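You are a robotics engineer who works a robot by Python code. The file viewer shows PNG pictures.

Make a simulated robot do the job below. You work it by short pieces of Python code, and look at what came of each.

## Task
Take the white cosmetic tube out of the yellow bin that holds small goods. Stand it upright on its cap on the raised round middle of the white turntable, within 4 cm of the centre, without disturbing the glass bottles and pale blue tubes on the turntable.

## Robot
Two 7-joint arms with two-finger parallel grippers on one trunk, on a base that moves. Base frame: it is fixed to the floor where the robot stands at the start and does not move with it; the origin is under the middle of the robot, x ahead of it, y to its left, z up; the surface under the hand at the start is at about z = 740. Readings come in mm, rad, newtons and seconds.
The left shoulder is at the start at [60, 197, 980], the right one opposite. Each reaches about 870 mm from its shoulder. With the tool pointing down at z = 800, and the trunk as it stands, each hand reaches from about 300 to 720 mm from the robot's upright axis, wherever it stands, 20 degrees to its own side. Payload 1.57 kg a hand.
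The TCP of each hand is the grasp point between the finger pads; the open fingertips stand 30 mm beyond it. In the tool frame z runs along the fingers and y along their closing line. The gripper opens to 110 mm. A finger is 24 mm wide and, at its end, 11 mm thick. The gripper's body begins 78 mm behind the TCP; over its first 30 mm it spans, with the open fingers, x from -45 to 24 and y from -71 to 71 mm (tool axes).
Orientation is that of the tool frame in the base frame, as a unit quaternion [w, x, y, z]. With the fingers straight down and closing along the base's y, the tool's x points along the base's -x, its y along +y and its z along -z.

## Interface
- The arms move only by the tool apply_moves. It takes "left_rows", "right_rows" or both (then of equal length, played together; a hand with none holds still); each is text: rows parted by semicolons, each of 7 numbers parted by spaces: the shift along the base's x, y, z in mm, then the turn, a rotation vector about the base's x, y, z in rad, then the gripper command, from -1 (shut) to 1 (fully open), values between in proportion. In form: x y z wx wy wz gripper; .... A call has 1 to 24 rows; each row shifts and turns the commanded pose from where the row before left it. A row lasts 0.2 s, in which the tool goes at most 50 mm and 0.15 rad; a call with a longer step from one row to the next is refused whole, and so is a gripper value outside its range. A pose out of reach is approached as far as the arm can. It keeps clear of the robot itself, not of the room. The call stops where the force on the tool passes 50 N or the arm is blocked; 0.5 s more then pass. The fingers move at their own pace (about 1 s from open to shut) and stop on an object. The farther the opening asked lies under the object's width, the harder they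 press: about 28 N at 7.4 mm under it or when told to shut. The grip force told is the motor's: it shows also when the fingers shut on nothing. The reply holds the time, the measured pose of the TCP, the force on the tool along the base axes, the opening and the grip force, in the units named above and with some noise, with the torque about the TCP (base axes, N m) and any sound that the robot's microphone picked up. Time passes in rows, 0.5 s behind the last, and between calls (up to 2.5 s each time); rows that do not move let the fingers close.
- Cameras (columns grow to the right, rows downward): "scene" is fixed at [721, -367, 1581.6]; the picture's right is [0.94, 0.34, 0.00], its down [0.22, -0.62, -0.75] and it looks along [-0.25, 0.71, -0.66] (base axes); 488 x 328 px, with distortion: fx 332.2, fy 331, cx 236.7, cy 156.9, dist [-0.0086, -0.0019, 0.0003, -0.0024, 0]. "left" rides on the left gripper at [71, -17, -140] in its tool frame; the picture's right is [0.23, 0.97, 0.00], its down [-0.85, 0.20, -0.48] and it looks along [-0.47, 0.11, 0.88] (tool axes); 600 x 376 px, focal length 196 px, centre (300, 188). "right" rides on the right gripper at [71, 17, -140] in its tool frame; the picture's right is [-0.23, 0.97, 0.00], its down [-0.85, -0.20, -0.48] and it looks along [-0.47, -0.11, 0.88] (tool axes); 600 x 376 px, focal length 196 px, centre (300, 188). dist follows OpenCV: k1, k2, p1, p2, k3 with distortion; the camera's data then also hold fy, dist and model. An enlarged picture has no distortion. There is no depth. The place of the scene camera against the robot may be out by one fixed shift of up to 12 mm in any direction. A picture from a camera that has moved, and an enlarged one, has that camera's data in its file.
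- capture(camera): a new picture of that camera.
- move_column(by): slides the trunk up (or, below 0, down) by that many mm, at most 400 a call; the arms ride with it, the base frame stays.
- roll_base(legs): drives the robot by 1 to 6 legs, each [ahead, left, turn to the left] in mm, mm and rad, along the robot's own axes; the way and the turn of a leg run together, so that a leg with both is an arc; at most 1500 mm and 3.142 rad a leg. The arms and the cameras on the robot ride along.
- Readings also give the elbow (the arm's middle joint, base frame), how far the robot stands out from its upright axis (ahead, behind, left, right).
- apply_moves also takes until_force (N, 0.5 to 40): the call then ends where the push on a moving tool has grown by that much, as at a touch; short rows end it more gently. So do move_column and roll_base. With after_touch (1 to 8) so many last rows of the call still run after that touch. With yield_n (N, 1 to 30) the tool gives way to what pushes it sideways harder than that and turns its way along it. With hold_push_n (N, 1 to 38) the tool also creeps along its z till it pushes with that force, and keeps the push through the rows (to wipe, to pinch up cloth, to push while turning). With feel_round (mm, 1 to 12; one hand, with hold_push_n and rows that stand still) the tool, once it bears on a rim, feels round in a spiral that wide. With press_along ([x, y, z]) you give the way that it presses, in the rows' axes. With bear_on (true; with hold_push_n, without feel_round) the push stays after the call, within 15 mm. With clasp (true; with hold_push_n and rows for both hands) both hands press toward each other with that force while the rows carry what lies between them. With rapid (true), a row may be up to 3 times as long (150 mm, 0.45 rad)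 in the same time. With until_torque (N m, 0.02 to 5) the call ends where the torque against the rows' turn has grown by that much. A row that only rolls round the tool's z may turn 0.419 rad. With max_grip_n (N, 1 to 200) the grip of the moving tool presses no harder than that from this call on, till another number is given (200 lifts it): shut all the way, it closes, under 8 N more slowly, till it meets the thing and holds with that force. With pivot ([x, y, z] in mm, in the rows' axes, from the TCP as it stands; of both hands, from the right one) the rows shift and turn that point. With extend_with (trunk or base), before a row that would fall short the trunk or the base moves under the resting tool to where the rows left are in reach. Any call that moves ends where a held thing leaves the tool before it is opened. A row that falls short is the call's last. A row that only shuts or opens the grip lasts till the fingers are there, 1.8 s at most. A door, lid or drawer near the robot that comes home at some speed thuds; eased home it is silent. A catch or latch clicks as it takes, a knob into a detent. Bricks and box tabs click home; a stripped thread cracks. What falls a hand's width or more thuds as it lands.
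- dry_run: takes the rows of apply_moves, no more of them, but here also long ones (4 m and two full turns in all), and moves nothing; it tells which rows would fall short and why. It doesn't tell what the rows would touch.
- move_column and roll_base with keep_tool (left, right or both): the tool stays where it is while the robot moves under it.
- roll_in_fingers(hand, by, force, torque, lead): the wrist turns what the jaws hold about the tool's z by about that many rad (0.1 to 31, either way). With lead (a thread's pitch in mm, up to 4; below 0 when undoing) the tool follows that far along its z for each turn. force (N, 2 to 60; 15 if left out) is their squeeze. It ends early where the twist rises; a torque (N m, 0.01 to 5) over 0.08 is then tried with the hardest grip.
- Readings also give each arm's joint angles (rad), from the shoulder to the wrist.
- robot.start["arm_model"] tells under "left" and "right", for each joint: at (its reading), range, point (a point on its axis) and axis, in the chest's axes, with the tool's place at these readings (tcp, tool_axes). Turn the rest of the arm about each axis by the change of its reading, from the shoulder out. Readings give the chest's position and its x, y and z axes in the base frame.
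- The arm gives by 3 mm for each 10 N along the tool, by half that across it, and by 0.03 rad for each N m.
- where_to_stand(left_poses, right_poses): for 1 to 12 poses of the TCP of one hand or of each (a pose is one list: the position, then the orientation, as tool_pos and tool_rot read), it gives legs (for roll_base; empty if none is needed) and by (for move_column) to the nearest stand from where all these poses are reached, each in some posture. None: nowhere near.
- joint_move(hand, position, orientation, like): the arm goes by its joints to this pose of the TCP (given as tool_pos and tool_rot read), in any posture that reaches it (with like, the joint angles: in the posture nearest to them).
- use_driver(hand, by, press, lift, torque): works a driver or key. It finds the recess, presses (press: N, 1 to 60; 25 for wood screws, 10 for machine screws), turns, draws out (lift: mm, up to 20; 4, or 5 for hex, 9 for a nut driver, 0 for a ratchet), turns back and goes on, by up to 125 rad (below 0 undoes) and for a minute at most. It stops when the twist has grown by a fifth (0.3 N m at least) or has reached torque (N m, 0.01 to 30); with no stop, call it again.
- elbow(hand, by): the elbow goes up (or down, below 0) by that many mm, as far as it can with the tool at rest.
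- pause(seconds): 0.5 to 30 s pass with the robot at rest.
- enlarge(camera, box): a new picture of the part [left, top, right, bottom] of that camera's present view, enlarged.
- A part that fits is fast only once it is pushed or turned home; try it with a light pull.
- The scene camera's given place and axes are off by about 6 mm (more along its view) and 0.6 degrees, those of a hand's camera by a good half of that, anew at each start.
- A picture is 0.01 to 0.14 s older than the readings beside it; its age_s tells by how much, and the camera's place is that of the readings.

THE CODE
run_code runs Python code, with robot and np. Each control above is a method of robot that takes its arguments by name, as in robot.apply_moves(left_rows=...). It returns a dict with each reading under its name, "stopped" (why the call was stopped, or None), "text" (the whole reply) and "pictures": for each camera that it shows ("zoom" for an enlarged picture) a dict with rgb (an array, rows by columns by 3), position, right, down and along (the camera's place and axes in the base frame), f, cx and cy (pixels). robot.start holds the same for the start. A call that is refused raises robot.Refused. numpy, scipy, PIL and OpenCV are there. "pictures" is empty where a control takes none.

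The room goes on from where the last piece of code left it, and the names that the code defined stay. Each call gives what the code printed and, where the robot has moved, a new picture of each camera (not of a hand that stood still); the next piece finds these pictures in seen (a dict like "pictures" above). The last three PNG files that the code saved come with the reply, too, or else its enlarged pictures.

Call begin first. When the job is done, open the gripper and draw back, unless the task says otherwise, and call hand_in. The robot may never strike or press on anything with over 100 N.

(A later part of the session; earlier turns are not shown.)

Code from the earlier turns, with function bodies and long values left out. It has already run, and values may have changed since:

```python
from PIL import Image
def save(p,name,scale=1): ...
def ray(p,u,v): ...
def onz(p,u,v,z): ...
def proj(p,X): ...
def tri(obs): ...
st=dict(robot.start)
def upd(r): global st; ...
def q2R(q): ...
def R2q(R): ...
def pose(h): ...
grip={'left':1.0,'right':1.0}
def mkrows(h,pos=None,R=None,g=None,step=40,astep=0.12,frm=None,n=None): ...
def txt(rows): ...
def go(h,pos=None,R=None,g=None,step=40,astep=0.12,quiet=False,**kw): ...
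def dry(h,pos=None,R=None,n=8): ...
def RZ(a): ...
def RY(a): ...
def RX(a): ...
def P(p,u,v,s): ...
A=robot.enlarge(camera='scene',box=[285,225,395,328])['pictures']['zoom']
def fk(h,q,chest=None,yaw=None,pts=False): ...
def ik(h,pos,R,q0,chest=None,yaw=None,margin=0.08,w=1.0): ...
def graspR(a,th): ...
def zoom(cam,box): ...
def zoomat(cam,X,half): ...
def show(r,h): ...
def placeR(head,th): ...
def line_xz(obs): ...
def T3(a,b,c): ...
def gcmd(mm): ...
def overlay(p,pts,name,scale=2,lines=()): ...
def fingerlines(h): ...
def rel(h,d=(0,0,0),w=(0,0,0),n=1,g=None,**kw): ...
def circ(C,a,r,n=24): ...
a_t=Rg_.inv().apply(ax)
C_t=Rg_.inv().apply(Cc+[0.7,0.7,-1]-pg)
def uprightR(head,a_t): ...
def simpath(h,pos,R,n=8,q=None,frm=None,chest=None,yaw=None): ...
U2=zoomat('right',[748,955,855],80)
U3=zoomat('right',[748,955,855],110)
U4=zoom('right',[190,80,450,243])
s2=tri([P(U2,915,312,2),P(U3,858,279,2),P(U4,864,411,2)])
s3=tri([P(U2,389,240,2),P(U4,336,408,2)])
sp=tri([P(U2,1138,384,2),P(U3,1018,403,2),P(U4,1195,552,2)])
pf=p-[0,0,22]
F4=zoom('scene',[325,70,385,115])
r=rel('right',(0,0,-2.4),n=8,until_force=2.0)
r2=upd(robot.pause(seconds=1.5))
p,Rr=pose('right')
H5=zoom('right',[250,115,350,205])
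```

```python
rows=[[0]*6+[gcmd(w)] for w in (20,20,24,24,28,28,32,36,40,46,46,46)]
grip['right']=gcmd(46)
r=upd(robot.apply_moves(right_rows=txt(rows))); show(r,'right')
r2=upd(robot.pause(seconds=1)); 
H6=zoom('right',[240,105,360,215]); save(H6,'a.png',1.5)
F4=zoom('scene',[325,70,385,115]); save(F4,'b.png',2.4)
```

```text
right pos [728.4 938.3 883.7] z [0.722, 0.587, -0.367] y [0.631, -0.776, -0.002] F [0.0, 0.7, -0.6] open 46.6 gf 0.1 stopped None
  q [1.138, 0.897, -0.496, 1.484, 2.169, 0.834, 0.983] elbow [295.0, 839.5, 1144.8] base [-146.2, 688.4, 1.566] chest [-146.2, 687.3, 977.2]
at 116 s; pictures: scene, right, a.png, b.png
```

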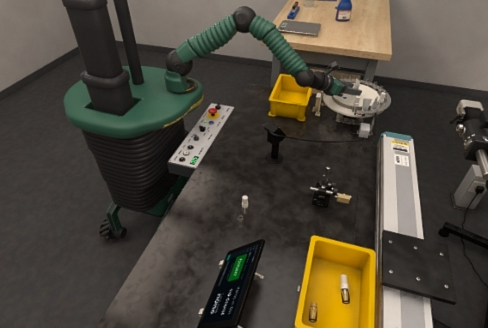

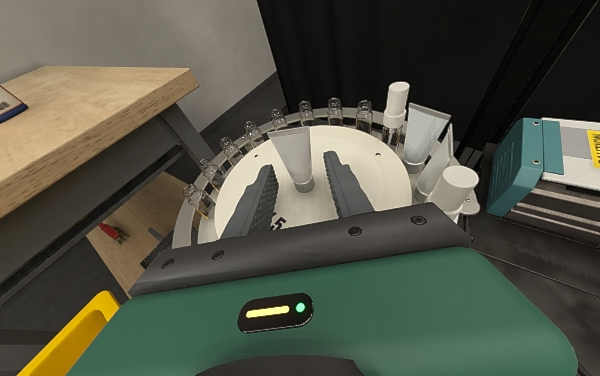

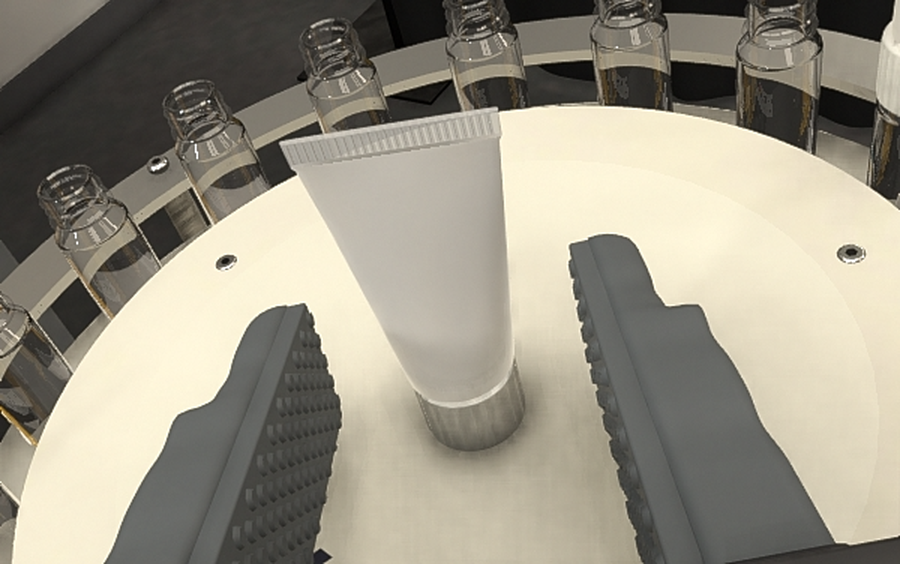

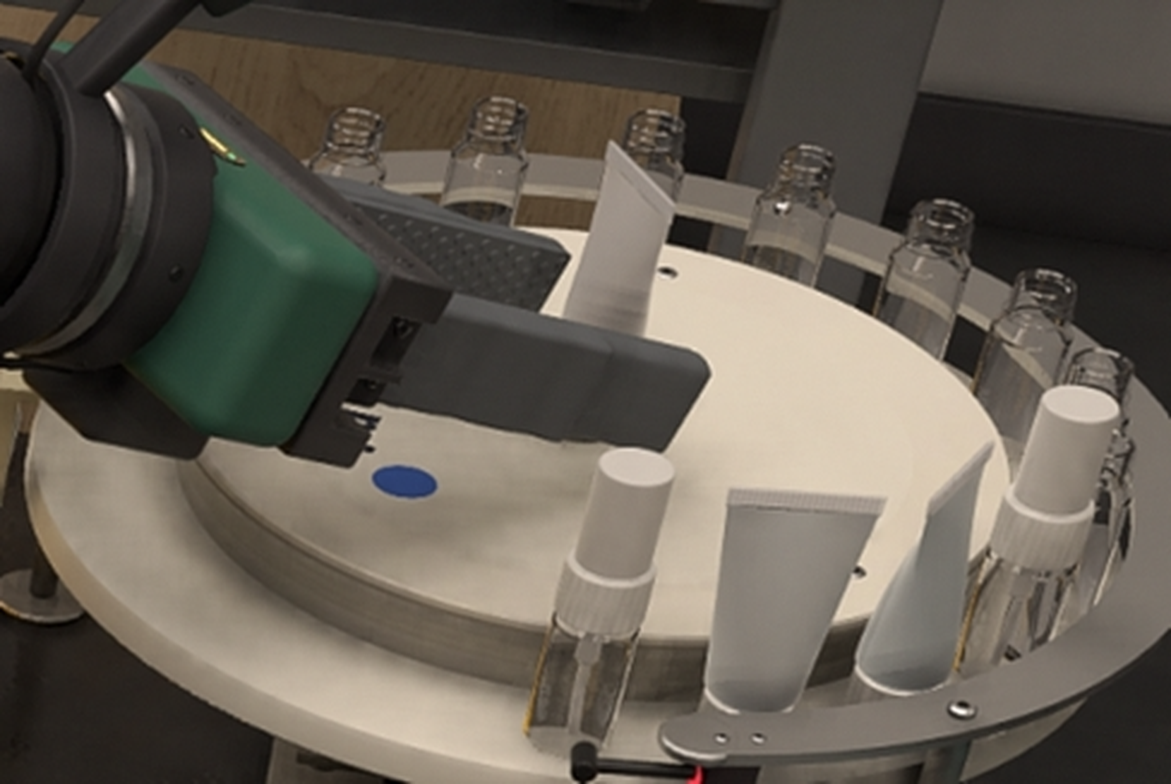

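```python
f=np.array([np.cos(np.radians(39)),np.sin(np.radians(39)),0])
r=rel('right',-28*f+[0,0,16],n=8)
r=rel('right',-50*f+[0,0,70],n=8)
r=rel('right',-70*f+[0,0,40],n=6)
r=rel('right',n=4,g=1.0)
upd(robot.pause(seconds=3))
E1=zoomat('right',[750,956,865],85); save(E1,'a.png',2)
E2=zoom('scene',[312,70,396,140]); save(E2,'b.png',2.4)
E3=robot.enlarge(camera='scene',box=[285,225,395,328])['pictures']['zoom']
im=Image.new('RGB',(976,327)); im.paste(Image.fromarray(A['rgb'].astype(np.uint8)),(0,0)); im.paste(Image.fromarray(E3['rgb'].astype(np.uint8)),(488,0)); im.save('c.png')
```

```text
right pos [705.8 923.  901.3] z [0.722, 0.587, -0.367] y [0.631, -0.776, -0.002] F [-0.1, -0.1, -0.1] open 46.6 gf 0.1 stopped None
  q [1.133, 0.805, -0.513, 1.606, 2.152, 0.869, 0.948] elbow [280.4, 831.3, 1167.5] base [-146.2, 688.4, 1.566] chest [-146.4, 687.2, 977.2]
right pos [666.8 890.  971.5] z [0.722, 0.587, -0.367] y [0.631, -0.776, -0.002] F [0.4, -0.2, -0.3] open 46.6 gf 0.1 stopped None
  q [1.127, 0.565, -0.567, 1.763, 1.974, 0.876, 1.03] elbow [231.8, 807.3, 1222.5] base [-146.2, 688.4, 1.566] chest [-146.6, 687.1, 977.2]
right pos [ 611.6  847.8 1010.6] z [0.722, 0.586, -0.367] y [0.629, -0.777, -0.003] F [0.5, -0.7, 0.1] open 46.6 gf 0.0 stopped None
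  q [1.136, 0.349, -0.63, 1.944, 1.827, 0.908, 1.04] elbow [178.6, 779.5, 1258.4] base [-146.2, 688.4, 1.566] chest [-147.0, 687.0, 977.2]
right pos [ 613.2  846.1 1011.4] z [0.719, 0.586, -0.373] y [0.631, -0.776, -0.004] F [-0.7, -0.6, 0.2] open 109.4 gf 0.1 stopped None
  q [1.138, 0.349, -0.632, 1.936, 1.817, 0.906, 1.052] elbow [178.2, 781.9, 1260.9] base [-146.2, 688.4, 1.566] chest [-146.8, 687.0, 977.2]
at 126 s; pictures: scene, right, a.png, b.png, c.png
```

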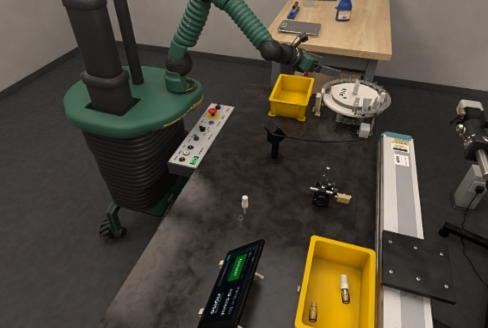

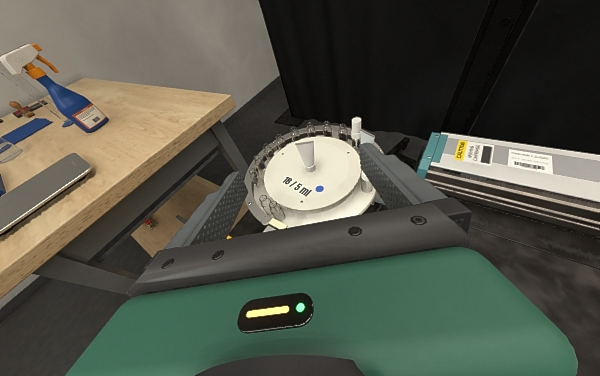

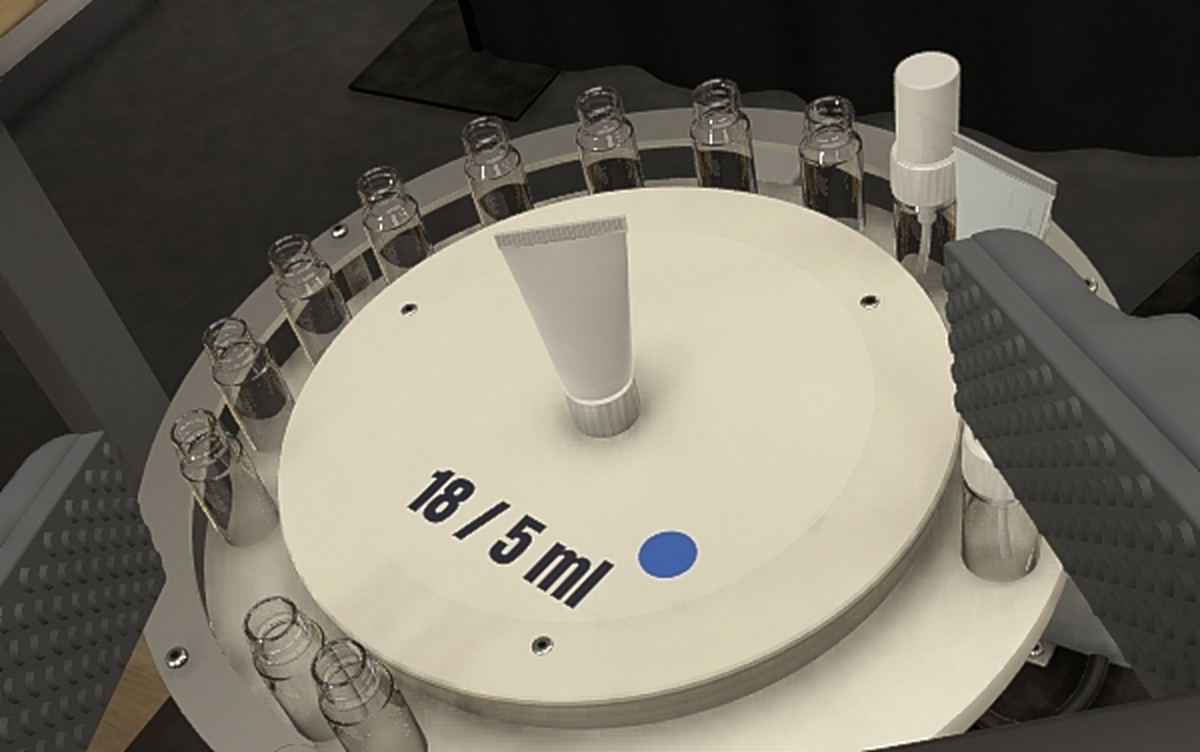

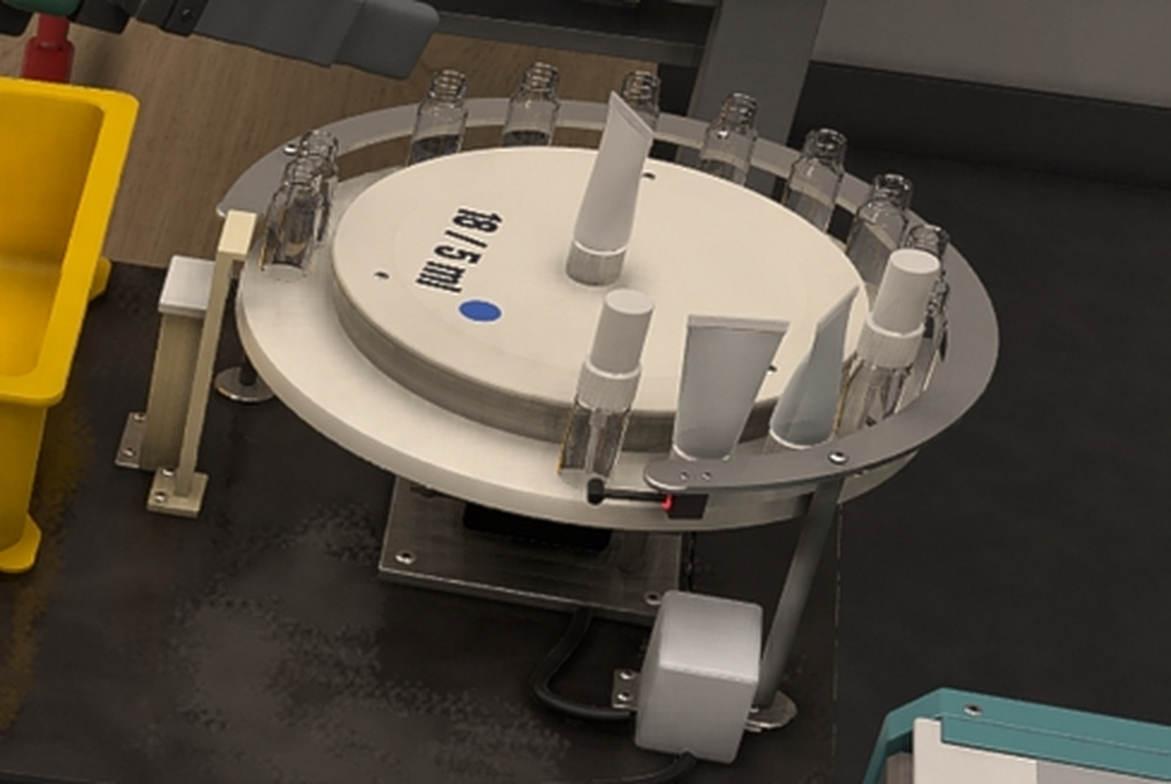

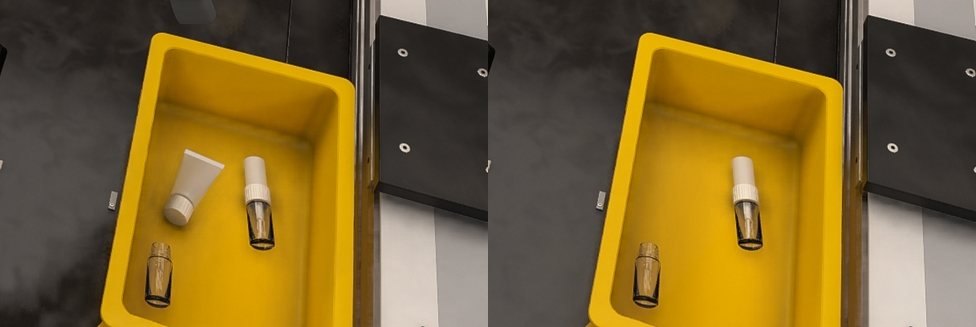

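```python
ctr=np.mean([onz(*P(E1,*px,2),855) for px in[(542,645),(869,301),(409,309)]],0); tb=onz(*P(E1,606,411,2),855); print(ctr,tb,np.linalg.norm(ctr-tb))
ctr=np.mean([onz(*P(E2,*px,2.4),840) for px in[(381,275),(771,369),(649,176)]],0); tb=onz(*P(E2,595,271,2.4),840); print(np.linalg.norm(ctr-tb))
r=go('right',[540,800,1050],None,step=20)
upd(robot.pause(seconds=3))
save(zoom('scene',[312,70,396,140]),'a.png',2)
```

```text
[748.13 955.69 855.  ] [746.44 953.36 855.  ] 2.870141970642606
1.575870332330167
right pos [ 540.3  802.6 1050.8] z [0.718, 0.588, -0.373] y [0.633, -0.774, -0.005] F [0.1, 0.5, -0.3] open 109.4 gf 0.0 stopped None
  q [1.147, 0.065, -0.707, 2.117, 1.588, 0.897, 1.105] elbow [103.6, 743.6, 1287.4] base [-146.1, 688.4, 1.566] chest [-147.0, 686.9, 977.2]
at 131 s; pictures: scene, right, a.png
```

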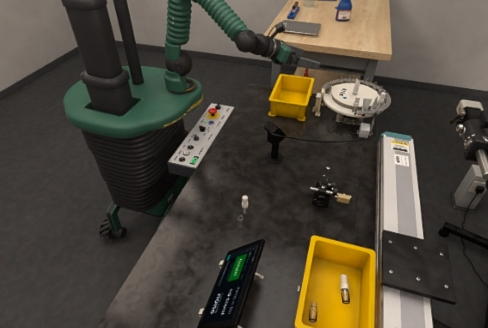

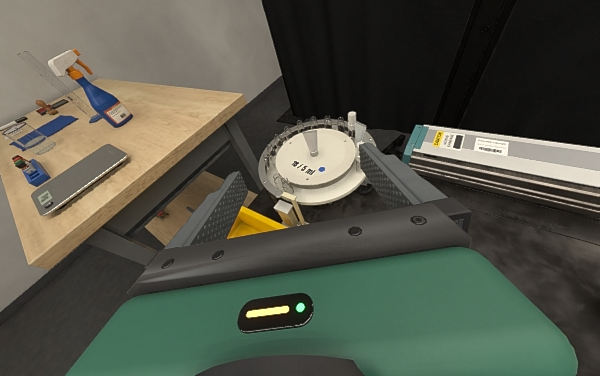

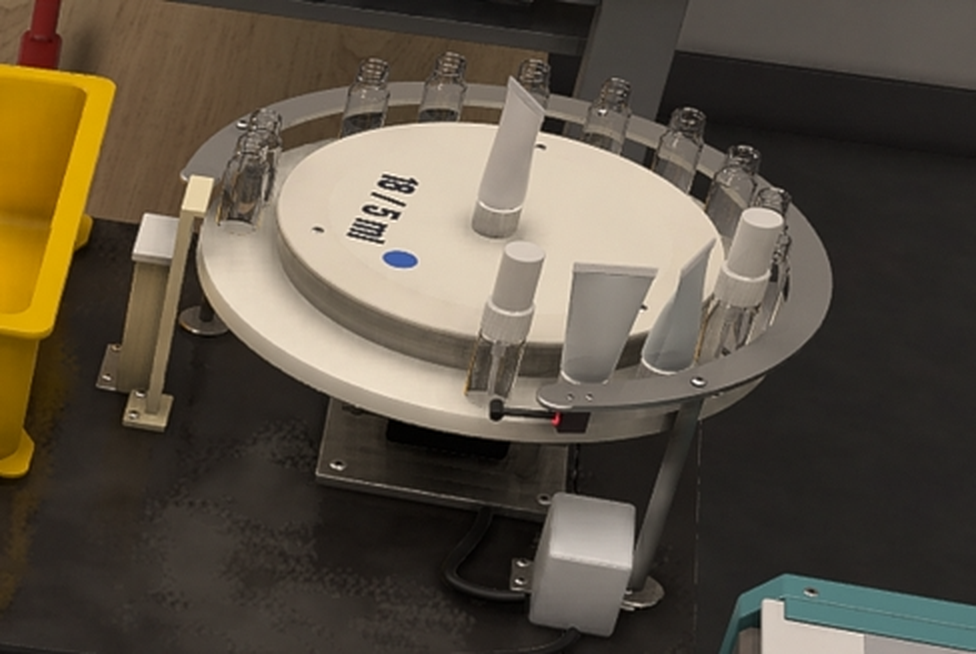

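Request:
hand_in()

```text
Handed in.
```

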